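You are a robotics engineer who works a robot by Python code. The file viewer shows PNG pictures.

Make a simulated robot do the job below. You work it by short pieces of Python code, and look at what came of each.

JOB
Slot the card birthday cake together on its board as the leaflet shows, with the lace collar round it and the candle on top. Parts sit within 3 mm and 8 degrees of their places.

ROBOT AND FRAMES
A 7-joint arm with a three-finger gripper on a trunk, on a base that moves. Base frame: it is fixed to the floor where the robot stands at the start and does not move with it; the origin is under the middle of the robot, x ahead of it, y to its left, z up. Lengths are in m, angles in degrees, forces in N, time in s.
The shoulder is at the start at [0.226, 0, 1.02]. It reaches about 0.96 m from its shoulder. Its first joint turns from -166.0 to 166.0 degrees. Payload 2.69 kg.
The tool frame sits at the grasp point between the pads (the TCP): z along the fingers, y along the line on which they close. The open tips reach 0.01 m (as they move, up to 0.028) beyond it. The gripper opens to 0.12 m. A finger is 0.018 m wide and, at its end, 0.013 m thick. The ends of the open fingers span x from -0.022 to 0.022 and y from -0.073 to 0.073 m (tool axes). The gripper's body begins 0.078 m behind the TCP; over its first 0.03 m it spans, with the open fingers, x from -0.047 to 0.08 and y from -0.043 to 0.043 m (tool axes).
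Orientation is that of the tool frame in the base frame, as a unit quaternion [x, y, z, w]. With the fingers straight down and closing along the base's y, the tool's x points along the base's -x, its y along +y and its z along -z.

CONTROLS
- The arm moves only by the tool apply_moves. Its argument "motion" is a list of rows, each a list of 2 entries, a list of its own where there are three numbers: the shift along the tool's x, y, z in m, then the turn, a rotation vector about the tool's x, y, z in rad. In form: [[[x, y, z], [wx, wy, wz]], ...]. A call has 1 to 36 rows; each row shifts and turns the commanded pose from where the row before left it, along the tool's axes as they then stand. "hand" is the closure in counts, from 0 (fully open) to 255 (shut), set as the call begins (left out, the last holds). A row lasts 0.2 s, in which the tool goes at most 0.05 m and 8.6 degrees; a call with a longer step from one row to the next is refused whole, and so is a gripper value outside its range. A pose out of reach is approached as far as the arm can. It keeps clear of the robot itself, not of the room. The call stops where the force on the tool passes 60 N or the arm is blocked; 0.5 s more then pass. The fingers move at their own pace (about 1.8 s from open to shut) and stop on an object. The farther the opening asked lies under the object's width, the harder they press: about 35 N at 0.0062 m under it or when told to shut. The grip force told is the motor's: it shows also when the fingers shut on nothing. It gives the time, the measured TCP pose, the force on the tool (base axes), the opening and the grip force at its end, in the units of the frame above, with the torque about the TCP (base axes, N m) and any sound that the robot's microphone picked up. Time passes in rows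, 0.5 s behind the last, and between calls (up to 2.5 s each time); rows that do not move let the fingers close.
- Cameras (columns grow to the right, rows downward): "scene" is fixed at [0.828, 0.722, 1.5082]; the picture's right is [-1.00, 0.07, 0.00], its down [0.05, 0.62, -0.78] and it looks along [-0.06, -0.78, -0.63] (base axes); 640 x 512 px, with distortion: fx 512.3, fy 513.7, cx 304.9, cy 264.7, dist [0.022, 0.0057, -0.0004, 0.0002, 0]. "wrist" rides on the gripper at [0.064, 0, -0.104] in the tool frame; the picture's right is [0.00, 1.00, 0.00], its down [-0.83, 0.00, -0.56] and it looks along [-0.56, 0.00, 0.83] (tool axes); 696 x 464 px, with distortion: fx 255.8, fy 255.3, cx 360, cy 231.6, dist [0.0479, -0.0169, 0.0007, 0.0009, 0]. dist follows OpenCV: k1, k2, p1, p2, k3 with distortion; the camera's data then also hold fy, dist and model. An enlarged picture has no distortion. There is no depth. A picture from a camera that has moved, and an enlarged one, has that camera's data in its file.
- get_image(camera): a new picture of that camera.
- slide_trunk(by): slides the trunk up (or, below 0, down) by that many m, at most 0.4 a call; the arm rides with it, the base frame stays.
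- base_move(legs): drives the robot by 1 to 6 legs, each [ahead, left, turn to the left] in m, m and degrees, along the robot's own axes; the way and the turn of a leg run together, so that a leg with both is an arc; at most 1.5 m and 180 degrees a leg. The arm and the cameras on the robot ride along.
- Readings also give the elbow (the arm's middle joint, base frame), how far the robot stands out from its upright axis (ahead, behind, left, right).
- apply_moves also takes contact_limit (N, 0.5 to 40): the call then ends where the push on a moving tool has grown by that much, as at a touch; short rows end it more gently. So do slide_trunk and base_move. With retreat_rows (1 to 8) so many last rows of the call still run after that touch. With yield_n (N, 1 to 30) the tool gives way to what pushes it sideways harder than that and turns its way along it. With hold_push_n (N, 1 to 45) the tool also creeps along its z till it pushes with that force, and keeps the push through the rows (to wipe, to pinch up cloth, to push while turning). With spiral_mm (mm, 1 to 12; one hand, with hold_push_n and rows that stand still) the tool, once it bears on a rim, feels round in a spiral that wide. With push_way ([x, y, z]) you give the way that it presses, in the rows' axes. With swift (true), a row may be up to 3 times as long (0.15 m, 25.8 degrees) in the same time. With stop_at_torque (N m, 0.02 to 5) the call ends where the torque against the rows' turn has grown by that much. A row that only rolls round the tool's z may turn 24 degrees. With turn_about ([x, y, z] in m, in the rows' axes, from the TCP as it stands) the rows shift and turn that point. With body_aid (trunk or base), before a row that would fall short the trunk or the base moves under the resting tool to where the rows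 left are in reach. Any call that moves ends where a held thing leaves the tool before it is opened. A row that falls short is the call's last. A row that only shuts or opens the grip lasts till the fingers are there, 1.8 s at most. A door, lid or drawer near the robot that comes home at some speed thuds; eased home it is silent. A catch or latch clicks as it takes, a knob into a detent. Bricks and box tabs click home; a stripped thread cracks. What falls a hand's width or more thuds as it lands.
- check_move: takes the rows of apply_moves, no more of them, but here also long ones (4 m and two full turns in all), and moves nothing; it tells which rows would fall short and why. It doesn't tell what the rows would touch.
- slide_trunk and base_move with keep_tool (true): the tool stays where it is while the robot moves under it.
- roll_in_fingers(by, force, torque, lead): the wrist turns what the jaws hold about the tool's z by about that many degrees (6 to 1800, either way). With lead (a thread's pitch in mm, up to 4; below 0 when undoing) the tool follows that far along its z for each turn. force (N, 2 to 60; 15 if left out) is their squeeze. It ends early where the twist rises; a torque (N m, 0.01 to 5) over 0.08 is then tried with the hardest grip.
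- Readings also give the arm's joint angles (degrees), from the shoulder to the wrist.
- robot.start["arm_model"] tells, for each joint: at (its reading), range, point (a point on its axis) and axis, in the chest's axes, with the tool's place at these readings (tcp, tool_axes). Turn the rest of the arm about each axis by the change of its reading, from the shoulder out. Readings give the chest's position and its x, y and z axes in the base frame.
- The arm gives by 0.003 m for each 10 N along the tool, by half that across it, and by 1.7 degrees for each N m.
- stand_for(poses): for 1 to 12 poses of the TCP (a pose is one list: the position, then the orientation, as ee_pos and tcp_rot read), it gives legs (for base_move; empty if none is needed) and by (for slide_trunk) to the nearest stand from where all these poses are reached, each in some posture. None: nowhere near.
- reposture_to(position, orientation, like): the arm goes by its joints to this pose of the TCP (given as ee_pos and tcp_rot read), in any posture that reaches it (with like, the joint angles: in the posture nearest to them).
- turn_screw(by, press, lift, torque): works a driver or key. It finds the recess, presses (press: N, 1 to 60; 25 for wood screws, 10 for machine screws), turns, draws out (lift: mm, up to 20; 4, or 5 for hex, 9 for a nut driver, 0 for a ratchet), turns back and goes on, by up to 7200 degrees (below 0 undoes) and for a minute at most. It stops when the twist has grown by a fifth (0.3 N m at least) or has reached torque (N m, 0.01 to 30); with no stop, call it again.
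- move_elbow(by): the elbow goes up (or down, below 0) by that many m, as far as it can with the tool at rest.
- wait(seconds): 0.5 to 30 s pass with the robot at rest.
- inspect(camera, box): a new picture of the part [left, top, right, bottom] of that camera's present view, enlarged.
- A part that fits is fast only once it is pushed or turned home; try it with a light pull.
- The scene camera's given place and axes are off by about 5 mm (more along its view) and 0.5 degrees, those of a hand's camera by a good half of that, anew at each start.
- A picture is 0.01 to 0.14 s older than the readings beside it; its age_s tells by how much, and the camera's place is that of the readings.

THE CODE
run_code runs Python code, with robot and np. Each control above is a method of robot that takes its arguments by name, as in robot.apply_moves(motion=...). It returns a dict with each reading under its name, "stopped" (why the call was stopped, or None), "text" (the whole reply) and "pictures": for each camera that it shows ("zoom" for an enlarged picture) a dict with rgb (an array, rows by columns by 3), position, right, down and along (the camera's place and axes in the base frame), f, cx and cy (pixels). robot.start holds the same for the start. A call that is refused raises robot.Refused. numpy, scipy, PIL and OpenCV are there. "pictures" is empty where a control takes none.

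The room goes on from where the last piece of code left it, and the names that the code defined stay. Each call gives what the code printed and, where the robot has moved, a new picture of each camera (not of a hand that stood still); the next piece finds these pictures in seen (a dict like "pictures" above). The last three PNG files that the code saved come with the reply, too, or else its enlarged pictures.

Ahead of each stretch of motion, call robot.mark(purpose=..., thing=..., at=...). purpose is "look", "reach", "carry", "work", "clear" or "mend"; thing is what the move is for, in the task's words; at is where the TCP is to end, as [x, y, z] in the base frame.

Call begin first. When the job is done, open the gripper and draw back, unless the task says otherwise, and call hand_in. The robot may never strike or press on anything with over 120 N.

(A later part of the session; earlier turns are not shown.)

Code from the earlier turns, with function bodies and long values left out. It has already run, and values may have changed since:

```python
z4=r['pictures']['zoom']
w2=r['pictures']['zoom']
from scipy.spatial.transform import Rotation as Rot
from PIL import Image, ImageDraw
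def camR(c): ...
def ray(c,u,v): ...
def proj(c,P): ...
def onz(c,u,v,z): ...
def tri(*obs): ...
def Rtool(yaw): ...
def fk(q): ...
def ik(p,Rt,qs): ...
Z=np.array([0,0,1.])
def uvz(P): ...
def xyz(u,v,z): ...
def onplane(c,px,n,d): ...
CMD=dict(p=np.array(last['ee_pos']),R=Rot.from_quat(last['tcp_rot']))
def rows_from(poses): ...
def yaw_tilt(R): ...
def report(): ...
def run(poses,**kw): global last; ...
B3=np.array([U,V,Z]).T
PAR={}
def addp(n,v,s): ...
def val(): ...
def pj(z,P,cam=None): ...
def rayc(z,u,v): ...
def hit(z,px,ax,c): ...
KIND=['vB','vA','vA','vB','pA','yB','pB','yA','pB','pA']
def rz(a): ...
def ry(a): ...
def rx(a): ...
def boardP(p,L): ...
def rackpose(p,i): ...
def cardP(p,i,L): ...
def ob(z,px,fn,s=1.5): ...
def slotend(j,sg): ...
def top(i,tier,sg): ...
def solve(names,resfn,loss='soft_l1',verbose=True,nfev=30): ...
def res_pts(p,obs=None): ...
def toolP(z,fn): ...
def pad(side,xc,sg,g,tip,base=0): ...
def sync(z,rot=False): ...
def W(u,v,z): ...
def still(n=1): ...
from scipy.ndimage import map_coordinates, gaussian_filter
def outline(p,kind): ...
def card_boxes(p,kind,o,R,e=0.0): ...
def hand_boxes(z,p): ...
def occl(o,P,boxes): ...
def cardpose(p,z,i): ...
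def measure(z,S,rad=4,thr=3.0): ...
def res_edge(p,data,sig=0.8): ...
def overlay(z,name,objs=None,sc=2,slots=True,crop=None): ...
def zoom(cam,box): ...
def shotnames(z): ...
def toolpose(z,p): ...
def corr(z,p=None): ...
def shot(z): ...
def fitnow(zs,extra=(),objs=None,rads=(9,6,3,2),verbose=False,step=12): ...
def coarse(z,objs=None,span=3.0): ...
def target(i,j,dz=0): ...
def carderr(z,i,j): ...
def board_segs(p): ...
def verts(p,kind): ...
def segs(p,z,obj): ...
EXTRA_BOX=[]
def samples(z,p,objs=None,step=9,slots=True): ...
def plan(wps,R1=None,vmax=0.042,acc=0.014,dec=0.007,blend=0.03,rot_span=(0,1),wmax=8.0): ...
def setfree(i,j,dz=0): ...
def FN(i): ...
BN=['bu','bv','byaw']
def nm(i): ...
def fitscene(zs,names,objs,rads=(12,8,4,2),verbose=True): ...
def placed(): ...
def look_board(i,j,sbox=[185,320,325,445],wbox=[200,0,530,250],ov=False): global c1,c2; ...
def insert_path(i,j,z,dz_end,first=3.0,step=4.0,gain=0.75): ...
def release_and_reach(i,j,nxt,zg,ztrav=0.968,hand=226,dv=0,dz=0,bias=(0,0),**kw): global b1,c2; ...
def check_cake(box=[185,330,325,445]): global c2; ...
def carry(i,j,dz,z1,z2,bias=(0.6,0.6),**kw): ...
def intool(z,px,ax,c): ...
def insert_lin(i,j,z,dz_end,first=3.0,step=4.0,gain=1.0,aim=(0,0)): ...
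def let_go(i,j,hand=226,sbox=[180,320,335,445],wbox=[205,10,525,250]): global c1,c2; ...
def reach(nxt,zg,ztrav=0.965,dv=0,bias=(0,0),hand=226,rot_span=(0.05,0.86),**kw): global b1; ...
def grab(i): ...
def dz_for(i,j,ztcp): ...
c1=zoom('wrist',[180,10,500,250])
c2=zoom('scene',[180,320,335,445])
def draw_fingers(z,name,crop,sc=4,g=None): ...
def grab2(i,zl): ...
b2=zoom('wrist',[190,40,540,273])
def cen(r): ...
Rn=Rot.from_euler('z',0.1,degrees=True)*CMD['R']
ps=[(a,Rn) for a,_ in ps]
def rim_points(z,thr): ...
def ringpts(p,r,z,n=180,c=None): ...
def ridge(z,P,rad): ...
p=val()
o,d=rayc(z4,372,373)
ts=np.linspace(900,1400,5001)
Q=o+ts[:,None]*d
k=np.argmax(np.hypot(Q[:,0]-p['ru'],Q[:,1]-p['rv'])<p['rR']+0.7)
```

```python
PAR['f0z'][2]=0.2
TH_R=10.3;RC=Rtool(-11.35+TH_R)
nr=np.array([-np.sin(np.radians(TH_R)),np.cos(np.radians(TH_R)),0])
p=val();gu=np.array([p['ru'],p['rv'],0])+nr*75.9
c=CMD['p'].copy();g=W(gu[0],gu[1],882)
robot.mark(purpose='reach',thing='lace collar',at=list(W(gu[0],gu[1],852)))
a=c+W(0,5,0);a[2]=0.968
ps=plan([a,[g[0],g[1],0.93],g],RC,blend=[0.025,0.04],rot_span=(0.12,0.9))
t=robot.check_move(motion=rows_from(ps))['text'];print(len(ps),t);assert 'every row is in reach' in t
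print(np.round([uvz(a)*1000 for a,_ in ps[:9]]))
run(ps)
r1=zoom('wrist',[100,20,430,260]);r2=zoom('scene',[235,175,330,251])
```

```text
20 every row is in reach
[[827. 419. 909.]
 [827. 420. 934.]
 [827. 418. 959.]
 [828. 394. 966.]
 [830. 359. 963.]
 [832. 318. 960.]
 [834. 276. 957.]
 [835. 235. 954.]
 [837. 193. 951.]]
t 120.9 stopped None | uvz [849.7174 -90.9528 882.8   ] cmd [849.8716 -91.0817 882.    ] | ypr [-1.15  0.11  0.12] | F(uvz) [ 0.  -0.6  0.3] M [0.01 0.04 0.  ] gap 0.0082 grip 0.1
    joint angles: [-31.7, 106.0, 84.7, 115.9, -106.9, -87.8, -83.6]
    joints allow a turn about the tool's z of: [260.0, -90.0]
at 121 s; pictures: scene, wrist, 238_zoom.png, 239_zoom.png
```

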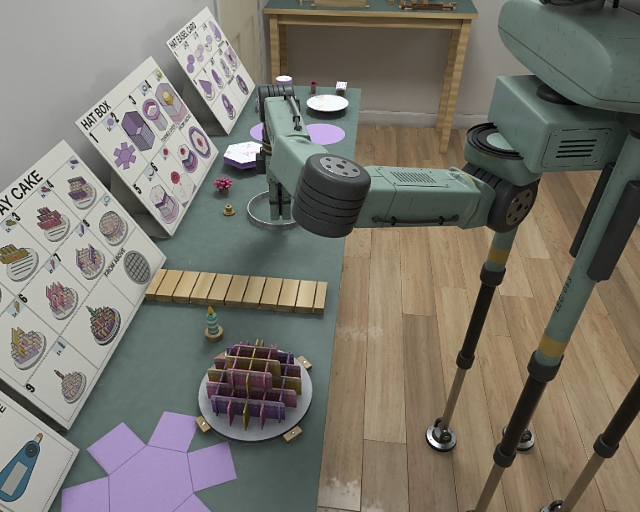

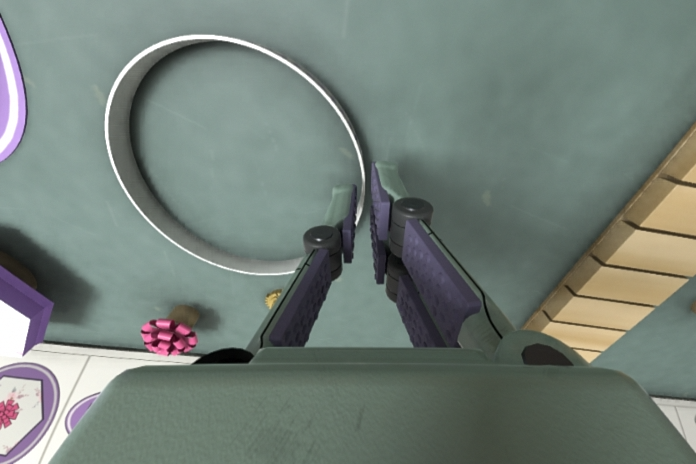

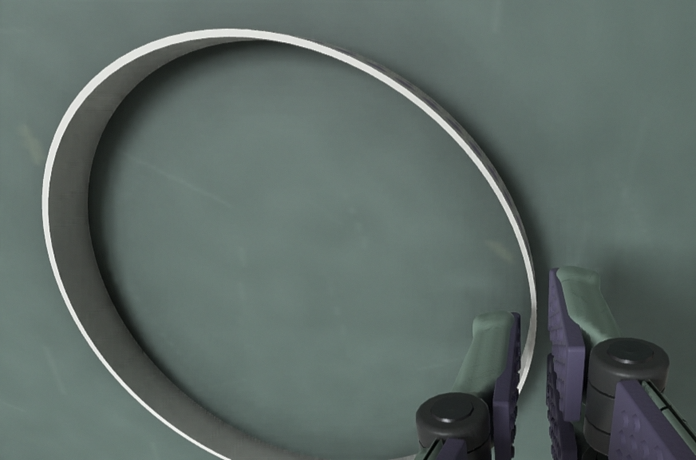

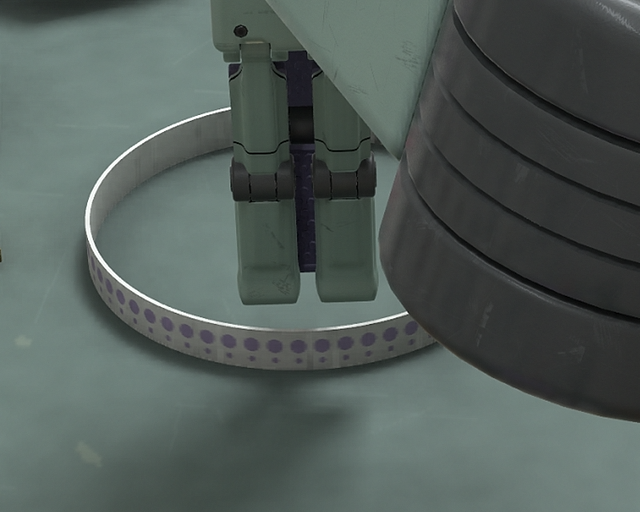

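```python
r3=zoom('wrist',[70,25,460,285])
def ridge(z,P,rad,thr=150,boxes=None):
    """middle and width of the bright rim"""
    q=pj(z,P);t=np.roll(q,-1,0)-np.roll(q,1,0);t/=np.linalg.norm(t,axis=1)[:,None];n=np.c_[-t[:,1],t[:,0]]
    im=gaussian_filter(z['rgb'].astype(float).min(2),0.6);d=np.arange(-rad,rad+.01,0.25);Q=q[:,None]+n[:,None]*d[None,:,None]
    pr=map_coordinates(im,[Q[...,1],Q[...,0]],order=1);mx=pr.max(1);m=pr>(0.8*mx)[:,None]
    off=(m*d).sum(1)/np.maximum(m.sum(1),1);H,Wd=im.shape
    ok=(mx>thr)&~m[:,0]&~m[:,-1]&(q[:,0]>3)&(q[:,0]<Wd-3)&(q[:,1]>3)&(q[:,1]<H-3)
    if z['t']>3 if 't' in z else False: ok&=~occl(corr(z)[0],P,hand_boxes(z,val())+(boxes or []))
    return q+n*off[:,None],n,ok
for rad in (20,10,8):
    p=val();D=[(z,)+ridge(z,ringpts(p,p['rR'],p['rz']),rad) for z in (z4,w2,r3,r1)]
    f=lambda p:np.concatenate([((pj(z,ringpts(p,p['rR'],p['rz']))-m)*n).sum(1)[ok] for z,m,n,ok in D])
    solve(['ru','rv','rz','rR']+shotnames(r1),f,loss='cauchy',verbose=rad==8);print(np.median(np.abs(f(val()))))
p=val();e,R=toolpose(r1,p);print(e,e-uvz(CMD['p'])*1000,'ring centre in tool',R.T@([p['ru'],p['rv'],p['rz']]-e))
def cylhit(z,px,r,inner=True):
    o,d=rayc(z,*px);a=d[0]**2+d[1]**2;oc=o[:2]-[p['ru'],p['rv']];b=2*oc@d[:2];c=oc@oc-r*r
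    return o+d*(-b+(1 if inner else -1)*np.sqrt(b*b-4*a*c))/2/a
print('inner bottom',cylhit(r1,(88.5,200),75.5))
for px in ((42,205),(49,205),(228,29),(228,37)): h=hit(r1,px,2,p['rz']);print(np.hypot(h[0]-p['ru'],h[1]-p['rv']))
print(r1['rgb'][205,38:54].min(1),r1['rgb'][25:42,228].min(1),r1['rgb'][200,82:95].min(1))
check_cake();overlay(c2,'o2')
```

```text
0.7452062990368893
0.7339136809486502
ru 864.37±0.05; rv -166.07±0.05; rz 834.75±0.05; rR 76.37±0.04; s120.9_tx 0.00±1.20; s120.9_ty 0.00±1.20; s120.9_tz 0.00±0.50; s120.9_rx 0.00±0.15; s120.9_ry 0.00±0.15; s120.9_rz 0.00±0.15
0.7436104431084989
[849.7174 -90.9528 882.8   ] [-0.1543  0.1288  0.8   ] ring centre in tool [ -1.2085 -76.6204  47.8933]
inner bottom [ 843.7553 -238.7026  818.271 ]
77.08922193102256
75.2546909086938
76.7946879713289
75.1842295302323
[ 97  98  92 113 206 227 221 222 228 225 119  73  81  82  82  80] [ 97  96  93 142 227 223 222 222 222 222 227 187  99  85  85  84  88] [60 60 57 55 56 49 22 23 24 26 28 30 31]
fit n=709 med=0.07 frac<0.5px=0.92
board [np.float64(815.41), np.float64(369.68), np.float64(-0.14)]
0 vB [-48.43, 0.37, -0.02, 0.16, 3.41, -0.07]
1 vA [-47.83, 0.17, -0.03, -0.01, 0.22, -0.0]
2 vA [48.14, -0.04, 0.03, -0.12, 0.18, -0.04]
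3 vB [47.89, 0.49, -0.0, -0.11, -0.32, 0.13]
4 pA [-23.86, 0.39, -0.06, -0.03, 0.2, -0.06]
5 yB [0.08, 0.33, 0.03, 0.37, 1.22, -0.64]
6 pB [-24.3, 0.49, 0.02, -0.2, 0.01, -0.13]
7 yA [0.19, 0.38, -0.07, -0.08, 0.16, -0.04]
8 pB [24.67, 0.55, 0.05, -0.17, -1.12, -0.08]
9 pA [24.16, 0.25, -0.05, 0.0, 0.39, -0.03]
at 121 s; pictures: o2.png
```

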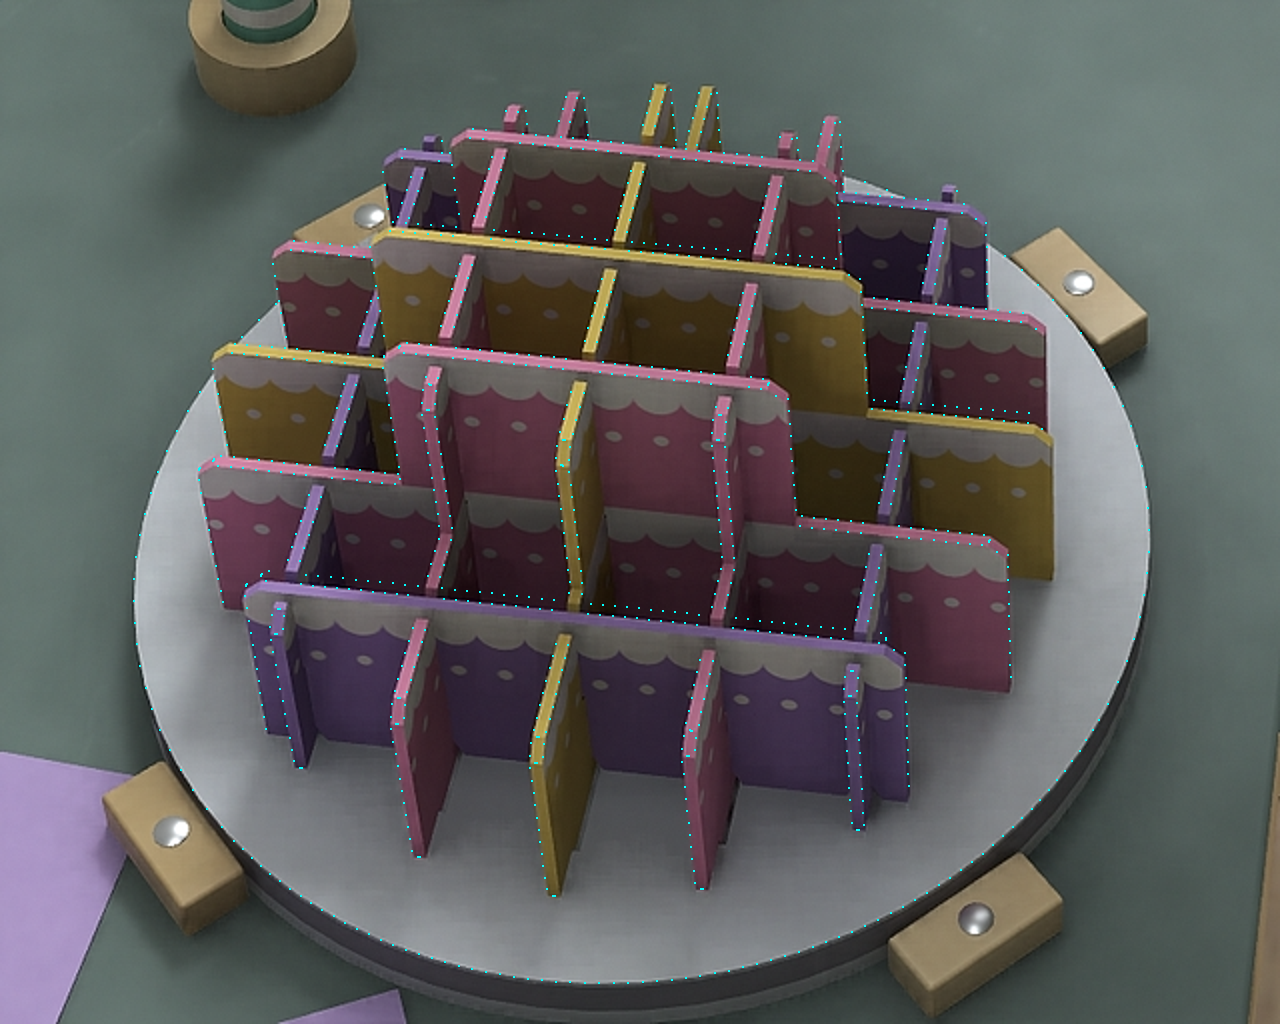

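```python
for n,v in zip(FN(0),[-48.32,0.3,0.05,0.03,0.32,-0.07]): PAR[n][0]=v
for n,v in zip(FN(5),[-0.09,0.48,0.01,-0.17,0.01,-0.12]): PAR[n][0]=v
def check_cake(box=[185,330,325,445],rads=(3,2,2)):
    global c2
    c2=zoom('scene',box);fitscene([c2],BN+sum([FN(i) for i in placed()],[]),['board']+placed(),verbose=False,rads=rads)
    p=val();print('board',[float(round(p[n],2)) for n in BN])
    for i in placed(): print(i,KIND[i],[float(round(p[n],2)) for n in FN(i)])
check_cake()
for rad in (10,8):
    p=val();D=[(z,)+ridge(z,ringpts(p,p['rR'],p['rz']),rad) for z in (z4,w2,r3,r1)]
    f=lambda p:np.concatenate([((pj(z,ringpts(p,p['rR'],p['rz']),corr(z,p))-m)*n).sum(1)[ok] for z,m,n,ok in D])
    solve(['ru','rv','rz','rR']+shotnames(r1),f,loss='cauchy',verbose=rad==8);print(np.median(np.abs(f(val()))))
p=val();e,R=toolpose(r1,p);print(e,e-uvz(CMD['p'])*1000,'ring centre in tool',R.T@([p['ru'],p['rv'],p['rz']]-e))
print('inner bottom',cylhit(r1,(87.5,200),75.5))
for px in ((41.4,205),(47.8,205),(228,28.2),(228,36.3)): h=hit(r1,px,2,p['rz']);print(np.hypot(h[0]-p['ru'],h[1]-p['rv']))
```

```text
fit n=745 med=0.06 frac<0.5px=0.97
board [815.41, 369.68, -0.14]
0 vB [-48.22, 0.3, 0.01, 0.07, 0.09, -0.09]
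1 vA [-47.81, 0.17, -0.04, -0.01, 0.2, -0.0]
2 vA [48.14, -0.03, 0.03, -0.09, 0.17, -0.03]
3 vB [47.89, 0.51, -0.01, -0.12, -0.32, 0.1]
4 pA [-23.86, 0.38, -0.06, -0.03, 0.2, -0.06]
5 yB [-0.12, 0.55, 0.02, -0.1, 0.0, -0.02]
6 pB [-24.3, 0.49, 0.01, -0.2, 0.02, -0.13]
7 yA [0.19, 0.39, -0.07, -0.07, 0.16, -0.03]
8 pB [24.65, 0.52, 0.06, -0.15, -1.11, -0.07]
9 pA [24.17, 0.25, -0.04, 0.0, 0.39, -0.02]
0.09148377330008199
ru 863.44±0.07; rv -165.76±0.11; rz 835.02±0.07; rR 76.35±0.03; s120.9_tx -0.91±0.22; s120.9_ty -0.38±0.14; s120.9_tz -0.59±0.24; s120.9_rx 0.08±0.08; s120.9_ry 0.16±0.07; s120.9_rz -0.02±0.15
0.12165654788947142
[848.8074 -91.3303 882.2136] [-1.0642 -0.2487  0.2136] ring centre in tool [ -1.4586 -76.0209  46.8989]
inner bottom [ 842.1852 -238.2002  818.9233]
77.14848037509292
75.4899420088426
77.16054367242516
75.54141819899145
at 121 s; pictures: 243_zoom.png
```

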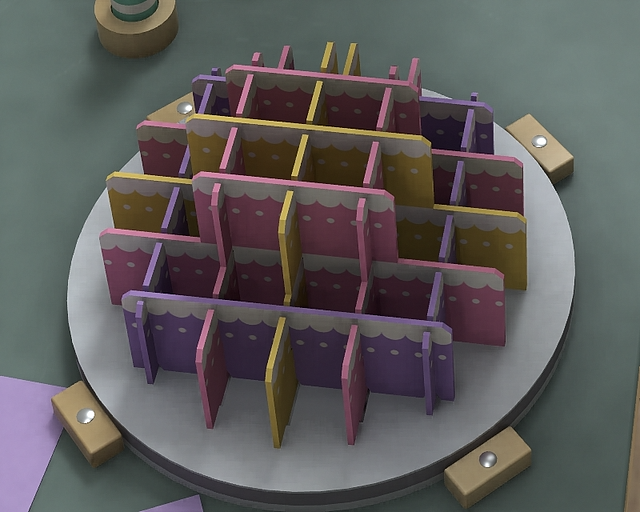

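```python
gu=np.array([p['ru'],p['rv'],0])+nr*76.0
g=W(gu[0]+0.8,gu[1]+0.1,848.8)
run(plan([g],RC,acc=0.01,dec=0.006))
r4=zoom('wrist',[40,10,460,290])
def fit_ring_shot(z):
    for rad in (12,8):
        p=val();m,n,ok=ridge(z,ringpts(p,p['rR'],p['rz']),rad)
        f=lambda p:((pj(z,ringpts(p,p['rR'],p['rz']),corr(z,p))-m)*n).sum(1)[ok]
        solve(shotnames(z),f,loss='cauchy',verbose=False)
    p=val();e,R=toolpose(z,p);c=R.T@([p['ru'],p['rv'],p['rz']]-e);print(np.median(np.abs(f(p))),ok.sum(),e,'ring centre in tool',c);return c
rc=fit_ring_shot(r4)
assert abs(rc[0])<1.5 and abs(rc[1]+76)<1.5
run(still(1),hand=255)
r5=zoom('wrist',[40,10,460,290]);rc=fit_ring_shot(r5)
```

```text
t 122.3 stopped None | uvz [850.482  -90.6973 850.4   ] cmd [850.6557 -90.8799 848.8   ] | ypr [-1.15  0.11  0.12] | F(uvz) [-0.4  0.1  0.2] M [0.   0.   0.01] gap 0.0082 grip 0.1
    joint angles: [-31.2, 103.5, 88.1, 116.9, -103.1, -85.8, -84.4]
    joints allow a turn about the tool's z of: [250.0, -90.0]
0.06957869447423554 113 [849.6021 -91.6267 849.6887] ring centre in tool [ -0.5794 -75.4657  14.3703]
t 123.1 stopped None | uvz [850.4624 -90.5993 850.4   ] cmd [850.6557 -90.8799 848.8   ] | ypr [-1.15  0.11  0.12] | F(uvz) [-0.1 -0.  -0.3] M [ 0.01 -0.01  0.  ] gap 0.0016 grip 31.5
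    mean force: [0.05, -0.15, -0.38]
    joint angles: [-31.2, 103.5, 88.1, 116.9, -103.1, -85.8, -84.4]
    joints allow a turn about the tool's z of: [250.0, -90.0]
0.07803960001111601 109 [849.0124 -91.0918 849.7225] ring centre in tool [ -1.0795 -76.0931  14.4165]
at 123 s; pictures: scene, wrist, 245_zoom.png, 247_zoom.png
```

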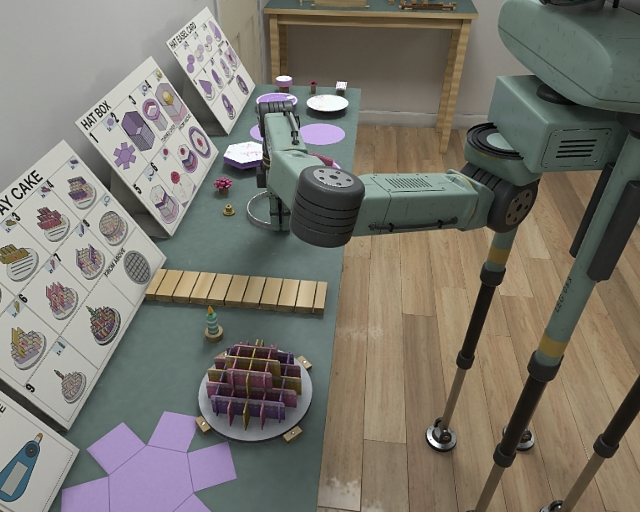

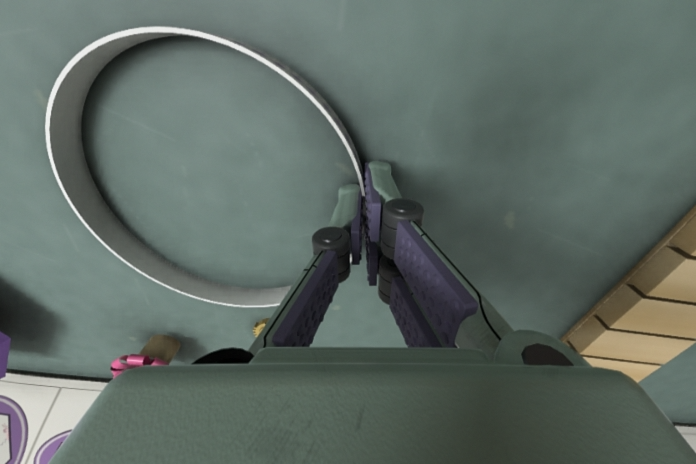

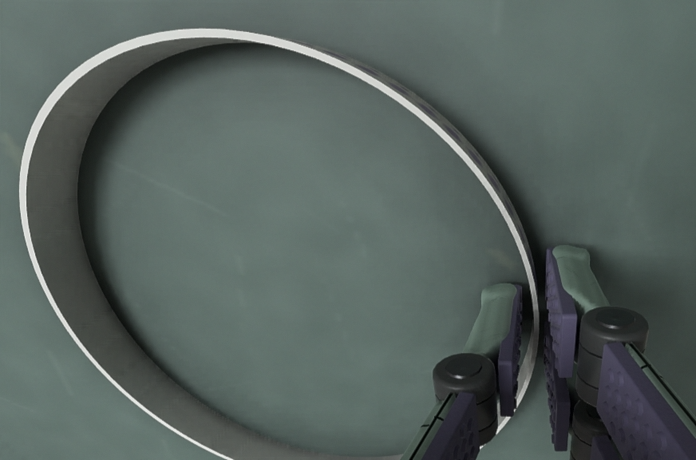

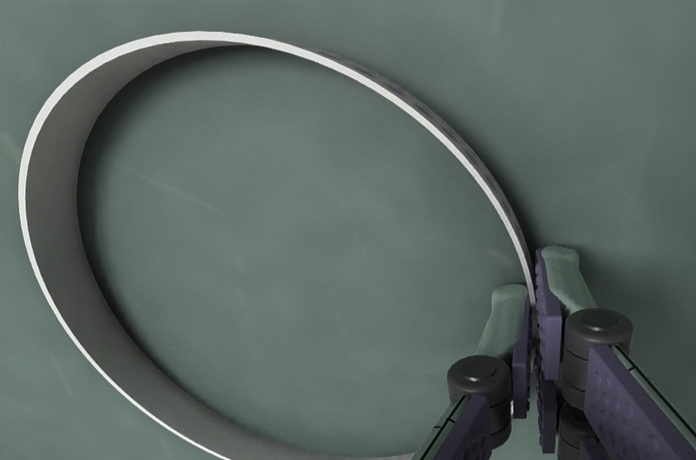

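```python
for n,v,s in (('cx',rc[0],1.5),('cy',rc[1],1.0),('cz',rc[2],4),('crx',0,4),('cry',0,3)): addp(n,v,s)
def ring_in_hand(p,z):
    e,R=toolpose(z,p);return e+R@np.array([p['cx'],p['cy'],p['cz']]),R@rx(p['crx'])@ry(p['cry'])
def ringh(p,z,r,dz=0,n=180):
    c,R=ring_in_hand(p,z);a=np.linspace(0,2*np.pi,n,endpoint=False);return c+np.stack([r*np.cos(a),r*np.sin(a),dz+0*a],1)@R.T
def cake_c():
    p=val();return np.array([p['bu']+0.4,p['bv']+0.25,p['bz']])
def ring_target(h,th):
    p=val();Rr=B3.T@Rtool(-11.35+th).as_matrix();R=Rr@(rx(p['crx'])@ry(p['cry'])).T
    e=cake_c()+[0,0,h+16]-R@np.array([p['cx'],p['cy'],p['cz']]);return B3@e/1000,Rot.from_matrix(B3@R)
def thumb_span(h,th,g=0.8):
    a,R=ring_target(h,th);e=uvz(a)*1000;R=B3.T@R.as_matrix()
    Q=np.array([[sx*9,-g-y,zz] for sx in (-1,1) for y,zz in ((0,26.5),(13,26.5),(0,-10),(16,-10))]);u=(e+Q@R.T)[:,0]-val()['bu'];return u.min(),u.max()
for th in (9,9.5,10,10.5): print(th,thumb_span(0,th),thumb_span(0,th,4))
TH_R=9.4
g,Rg=ring_target(56,TH_R);g=g-W(1.6,0.4,0);c=CMD['p'].copy()
robot.mark(purpose='carry',thing='lace collar',at=list(ring_target(0,TH_R)[0]))
ps=plan([[c[0],c[1],0.945],[g[0],g[1],0.972],g],Rg,blend=[0.045,0.025],dec=0.005,acc=0.01,vmax=0.038)
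t=robot.check_move(motion=rows_from(ps))['text'];print(len(ps),t);assert 'every row is in reach' in t
run(ps)
c1=zoom('wrist',[40,0,460,300]);c2=zoom('scene',[180,325,335,450])
```

```text
9 (np.float64(-21.33380303356057), np.float64(-1.0524614622044055)) (np.float64(-20.833212745431865), np.float64(-0.5518711740756999))
9.5 (np.float64(-21.968174334513492), np.float64(-1.574271813072528)) (np.float64(-21.440021995759366), np.float64(-1.0461194743182887))
10 (np.float64(-22.600842212388784), np.float64(-2.0959318154981474)) (np.float64(-22.045168043854574), np.float64(-1.540257646963937))
10.5 (np.float64(-23.231758487078537), np.float64(-2.6174017430529375)) (np.float64(-22.648604805503624), np.float64(-2.034248061478138))
24 every row is in reach
t 128.2 stopped None | uvz [803.1373 445.4708 917.6   ] cmd [800.7148 444.4254 917.9532] | ypr [-2.18  0.   -0.11] | F(uvz) [ 0.2 -0.2  0.1] M [ 0.02 -0.01  0.  ] gap 0.0016 grip 31.2
    joint angles: [-82.4, 99.8, 80.3, 88.6, -99.8, -99.9, -6.0]
    joints allow a turn about the tool's z of: [170.0, -170.0]
at 128 s; pictures: scene, wrist, 251_zoom.png, 252_zoom.png
```

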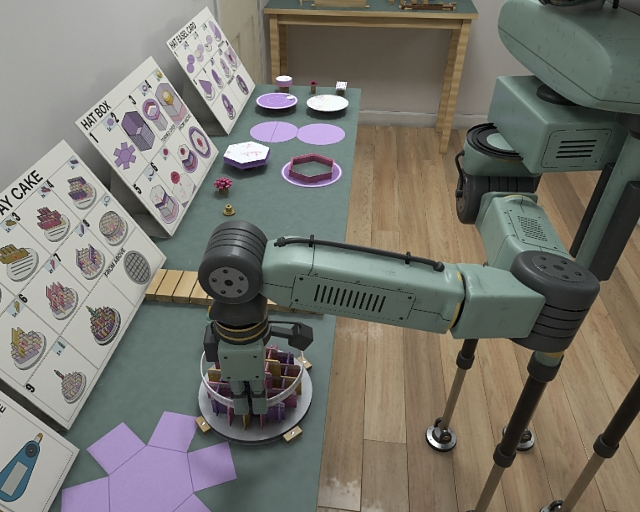

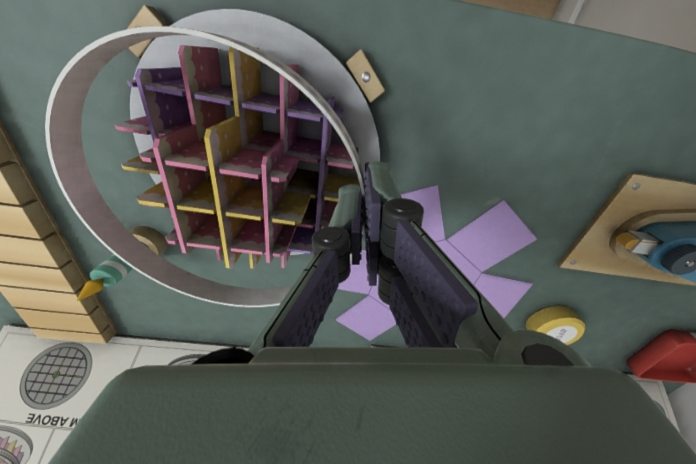

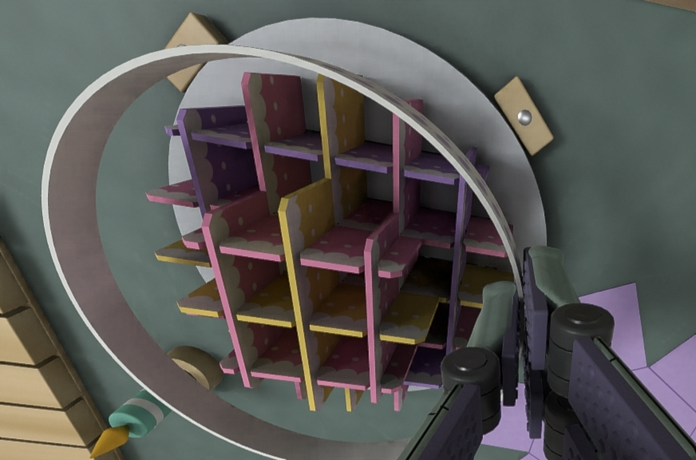

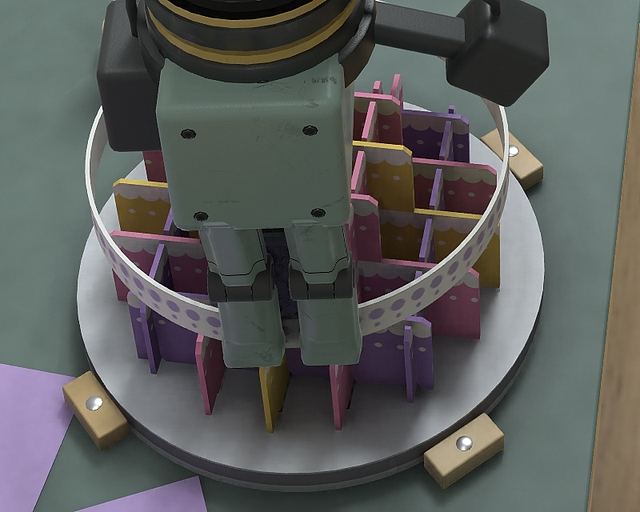

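```python
_segs0=segs
def segs(p,z,obj):
    if obj=='ring':
        A=np.r_[ringh(p,z,75.52),ringh(p,z,77.15)];return A,A
    return _segs0(p,z,obj)
def ring_samples(z,p):
    cam=corr(z,p);A,_=segs(p,z,'ring');q=pj(z,A,cam).reshape(2,180,2);t=(np.roll(q,-1,1)-np.roll(q,1,1)).reshape(-1,2);t/=np.linalg.norm(t,axis=1)[:,None];q=q.reshape(-1,2);H,Wd=z['rgb'].shape[:2]
    k=(q[:,0]>8)&(q[:,0]<Wd-8)&(q[:,1]>8)&(q[:,1]<H-8)&~occl(cam[0],A,hand_boxes(z,p)+[b for i in range(10) for b in card_boxes(p,KIND[i],*cardpose(p,z,i),e=0.5)])
    return dict(idx=np.where(k)[0],f=np.zeros(k.sum()),px=q[k],n=np.c_[-t[:,1],t[:,0]][k])
def ring_boxes(p,z):
    c,R=ring_in_hand(p,z);return [(c,R@rz(a),np.array([74.5,-5.5,-0.7]),np.array([78,5.5,16.7])) for a in np.arange(0,360,7.5)]
CN=['cx','cy','cz','crx','cry']
def look_ring(zs,rads=(4,3,2),do_coarse=True):
    EXTRA_BOX[:]=ring_boxes(val(),zs[0])
    if do_coarse: coarse(zs[0])
    for rad in rads:
        p=val();EXTRA_BOX[:]=ring_boxes(p,zs[0]);data=[]
        for z in zs:
            S=samples(z,p,step=12);S['ring']=ring_samples(z,p);data.append((z,measure(z,S,rad)))
        solve(shotnames(zs[0])+CN+BN,lambda p:res_edge(p,data),loss='cauchy',verbose=rad==rads[-1],nfev=8)
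    p=val();r=res_edge(p,data,1);e,R=toolpose(zs[0],p);c,Rr=ring_in_hand(p,zs[0]);b=c+Rr[:,2]*16
    print('fit',len(r),np.median(np.abs(r)),(np.abs(r)<0.5).mean(),'tool',e,yaw_tilt(Rot.from_matrix(B3@R)),'err',e-uvz(CMD['p'])*1000)
    Q=np.array([[sx*9,-zs[0]['gap']/2-y,zz] for sx in (-1,1) for y,zz in ((0,26.5),(13,26.5),(0,-10),(16,-10))]);u=(e+Q@R.T)[:,0]-p['bu']
    print('ring bottom centre from cake',b-cake_c(),'tilt',np.degrees(Rr[:2,2]),'thumb u',u.min(),u.max());return data
data=look_ring([c1,c2])
def show(z,S,name,sc=2):
    im=Image.fromarray(z['rgb']).resize((z['rgb'].shape[1]*sc,z['rgb'].shape[0]*sc),Image.BICUBIC);d=ImageDraw.Draw(im)
    for s in S.values():
        for x,y in (s['px']+0.5)*sc-0.5: d.rectangle([x-0.5,y-0.5,x+0.5,y+0.5],fill=(0,255,255))
    im.save(name+'.png')
show(*data[0],'o1');show(*data[1],'o2')
```

```text
s128.2_tx -0.36±0.09; s128.2_ty -0.01±0.07; s128.2_tz 0.54±0.10; s128.2_rx -0.00±0.04; s128.2_ry 0.10±0.04; s128.2_rz 0.00±0.05; cx -0.97±0.02; cy -75.98±0.06; cz 14.03±0.10; crx -0.07±0.06; cry -0.25±0.05; bu 815.42±0.04; bv 369.74±0.04; byaw -0.14±0.03
fit 662 0.09553602892664 0.9652567975830816 tool [802.7786 445.4594 918.1369] [-2.175   0.0965 -0.0979] err [2.0637 1.034  0.1837]
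ring bottom centre from cake [ 0.0593  0.5843 56.7046] tilt [ 0.1597 -0.007 ] thumb u -21.42874619994211 -1.0598594555056025
at 128 s; pictures: o1.png, o2.png
```

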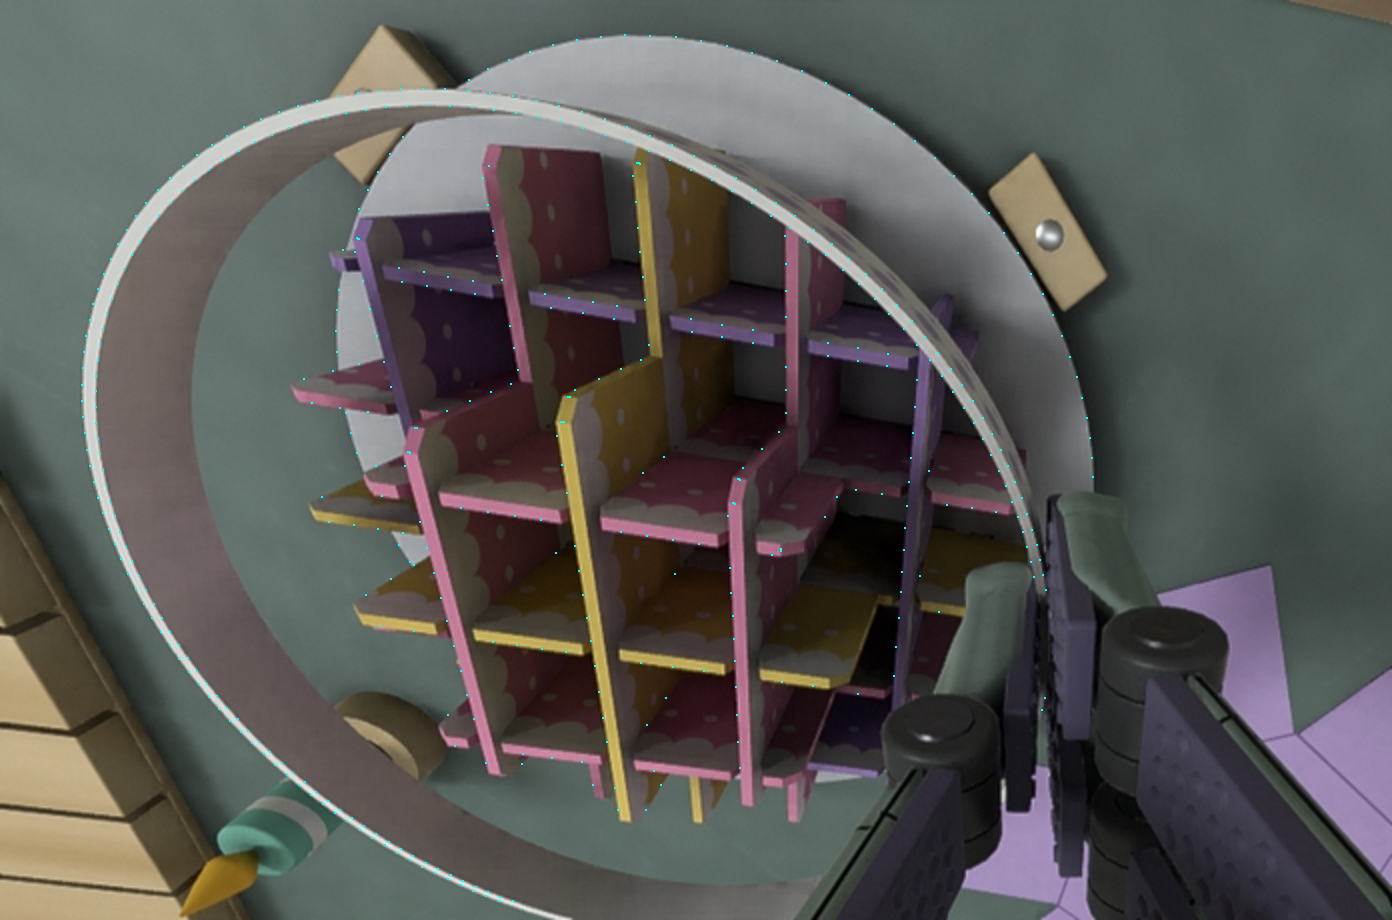

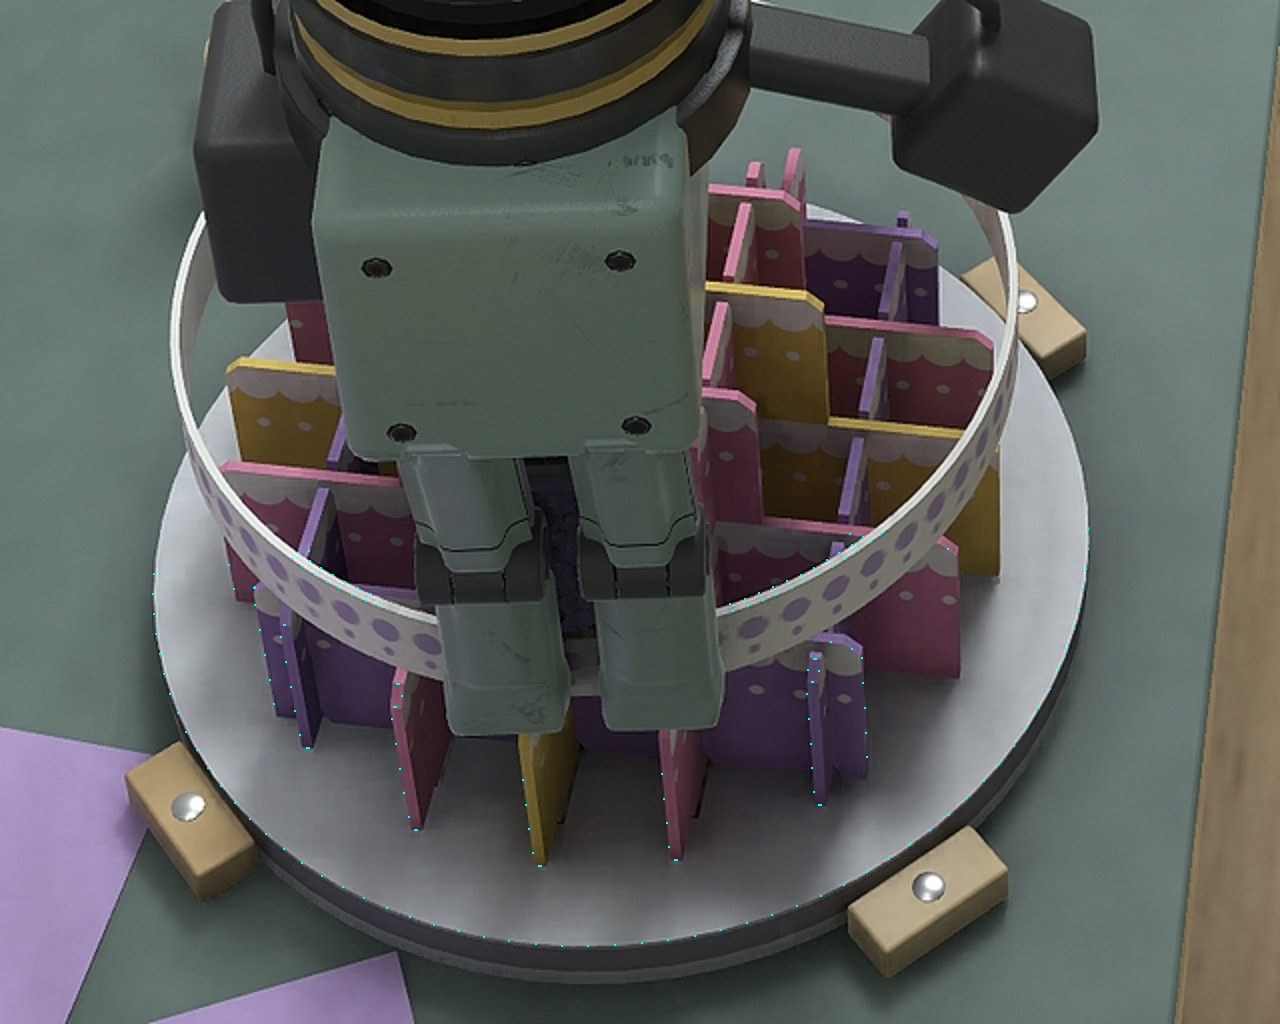

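```python
robot.mark(purpose='work',thing='lace collar',at=list(ring_target(0,TH_R)[0]))
a=CMD['p']+W(-1.0,-0.6,0);Rn=Rot.from_euler('z',0.55,degrees=True)*CMD['R']
ps=[(a-Z*d/1000,Rn) for d in (5,10,14,17,20,23,27,31)]
run(ps,contact_limit=4)
c1=zoom('wrist',[40,0,460,300]);c2=zoom('scene',[180,325,335,450]);data=look_ring([c1,c2])
```

```text
t 130.4 stopped stopped in row 8: the force on the tool changed by as much as was asked; the commanded pose now lies on the row's line, as far along as the tool got | uvz [800.3137 444.802  894.2   ] cmd [800.3137 444.802  894.2   ] | ypr [-1.72  0.12 -0.11] | F(uvz) [ 0.2 -0.1  0.1] M [-0.02  0.01  0.02] gap 0.0016 grip 31.0
    joint angles: [-83.2, 98.4, 82.1, 90.5, -98.6, -97.9, -7.0]
    joints allow a turn about the tool's z of: [180.0, -160.0]
    stopped in row 8: the force on the tool changed by as much as was asked; the commanded pose now lies on the row's line, as far along as the tool got
s130.4_tx 0.90±0.10; s130.4_ty -0.07±0.06; s130.4_tz 0.88±0.10; s130.4_rx 0.02±0.04; s130.4_ry 0.46±0.06; s130.4_rz -0.04±0.05; cx -0.94±0.03; cy -76.13±0.07; cz 14.43±0.12; crx 0.11±0.07; cry -0.33±0.06; bu 815.06±0.07; bv 369.73±0.05; byaw -0.13±0.03
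fit 639 0.22840114602738887 0.6666666666666666 tool [801.2141 444.7297 895.0771] [-1.7543  0.5624 -0.0056] err [ 0.9005 -0.0723  0.8771]
ring bottom centre from cake [-0.8313 -0.2385 33.1294] tilt [-0.2117 -0.1657] thumb u -22.843194174534915 -2.078175148901096
at 130 s; pictures: scene, wrist, 255_zoom.png, 256_zoom.png
```

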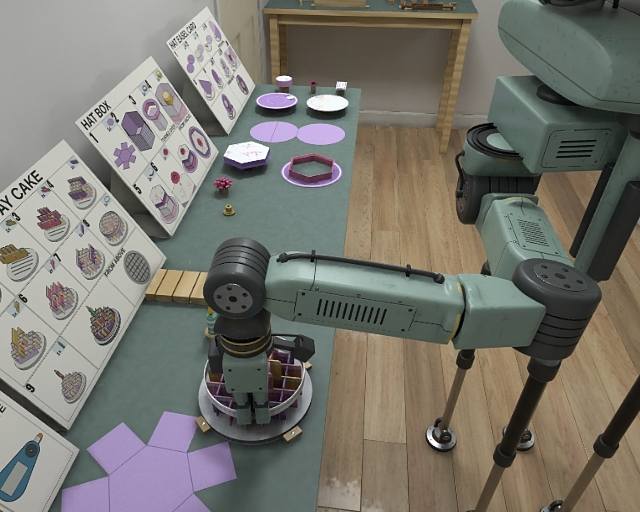

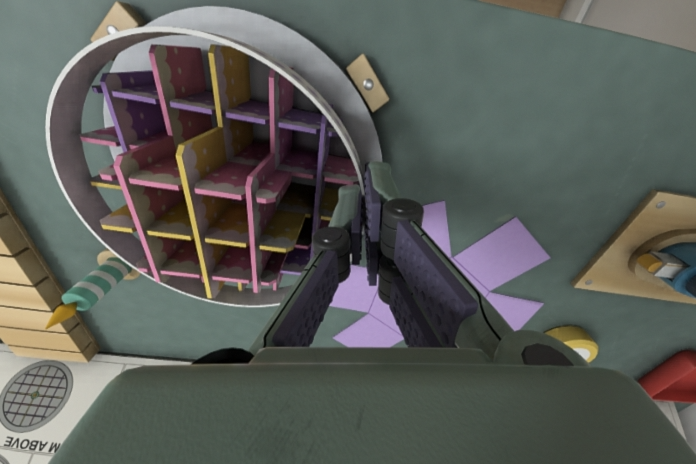

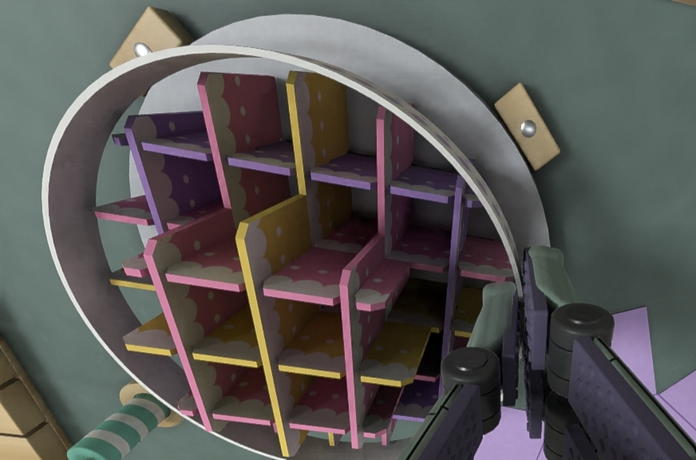

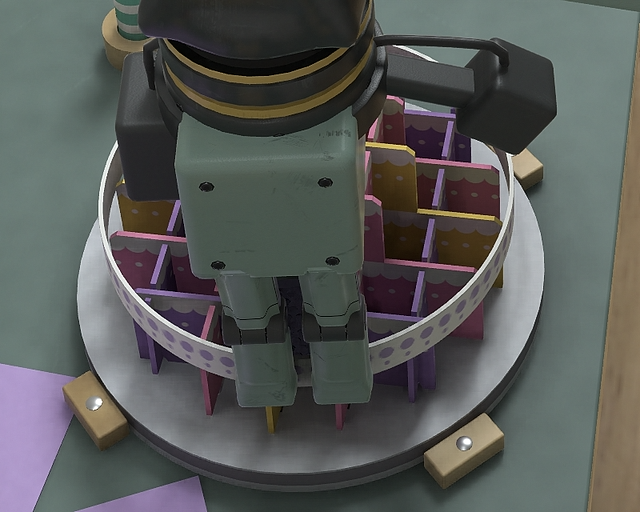

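```python
def look_all(zs,rads=(4,3,2),ring=True):
    names=shotnames(zs[0])+(CN if ring else [])+BN+sum([FN(m) for m in range(10)],[])
    for rad in rads:
        p=val();data=[]
        if ring: EXTRA_BOX[:]=ring_boxes(p,zs[0])
        for z in zs:
            S=samples(z,p,step=10)
            if ring: S['ring']=ring_samples(z,p)
            data.append((z,measure(z,S,rad)))
        solve(names,lambda p:res_edge(p,data,max(0.8,rad/3)),loss='cauchy',verbose=False,nfev=8)
    p=val();r=res_edge(p,data,1);e,R=toolpose(zs[0],p)
    print('fit',len(r),np.median(np.abs(r)),(np.abs(r)<0.5).mean(),'tool',e,yaw_tilt(Rot.from_matrix(B3@R)),'err',e-uvz(CMD['p'])*1000)
    print('board',[float(round(p[n],2)) for n in BN])
    for m in range(10): print(m,KIND[m],[float(round(p[n],2)) for n in FN(m)])
    if ring:
        c,Rr=ring_in_hand(p,zs[0]);b=c+Rr[:,2]*16
        Q=np.array([[sx*9,-zs[0]['gap']/2-y,zz] for sx in (-1,1) for y,zz in ((0,26.5),(13,26.5),(0,-10),(16,-10))]);u=(e+Q@R.T)[:,0]-p['bu']
        print('ring bottom centre from board',b-[p['bu'],p['bv'],p['bz']],'tilt',np.degrees(Rr[:2,2]),'thumb u',u.min(),u.max())
    return data
for n in shotnames(c1)[3:]: PAR[n][0]=0
PAR['bu'][0]=815.42;PAR['s130.4_tx'][0]=0.5
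for m in (0,3,5,6,8): PAR['f%dv'%m][0]=-0.3
for m in (1,2,4,7,9): PAR['f%dlean'%m][0]=-0.4
c3=zoom('scene',[205,375,300,440])
data=look_all([c1,c2,c3]);show(*data[0],'o1');show(*data[2],'o2')
```

```text
fit 875 0.09466328858567084 0.9748571428571429 tool [800.352  444.4269 894.6429] [-1.6611  0.0921 -0.127 ] err [ 0.0384 -0.3751  0.4429]
board [815.36, 369.66, -0.14]
0 vB [-48.28, -0.46, -0.06, 0.17, -0.06, -0.0]
1 vA [-48.19, 0.1, -0.24, 0.14, -0.63, 0.01]
2 vA [47.83, -0.02, -0.02, 0.06, -1.12, -0.0]
3 vB [47.95, 0.09, -0.0, -0.04, -0.61, 0.18]
4 pA [-24.09, 0.18, -0.28, 0.13, -1.29, -0.06]
5 yB [-0.06, -0.44, -0.02, 0.01, -0.08, 0.2]
6 pB [-24.08, -0.66, -0.03, -0.15, -0.15, 0.05]
7 yA [-0.19, 0.37, -0.18, -0.04, -0.57, -0.03]
8 pB [24.52, -0.23, 0.12, 0.09, -0.98, 0.26]
9 pA [23.9, 0.24, -0.05, 0.02, -0.82, -0.15]
ring bottom centre from board [-1.2225  0.0194 33.2252] tilt [0.1664 0.0036] thumb u -23.772436488155563 -3.2948147662000338
at 130 s; pictures: o1.png, o2.png
```

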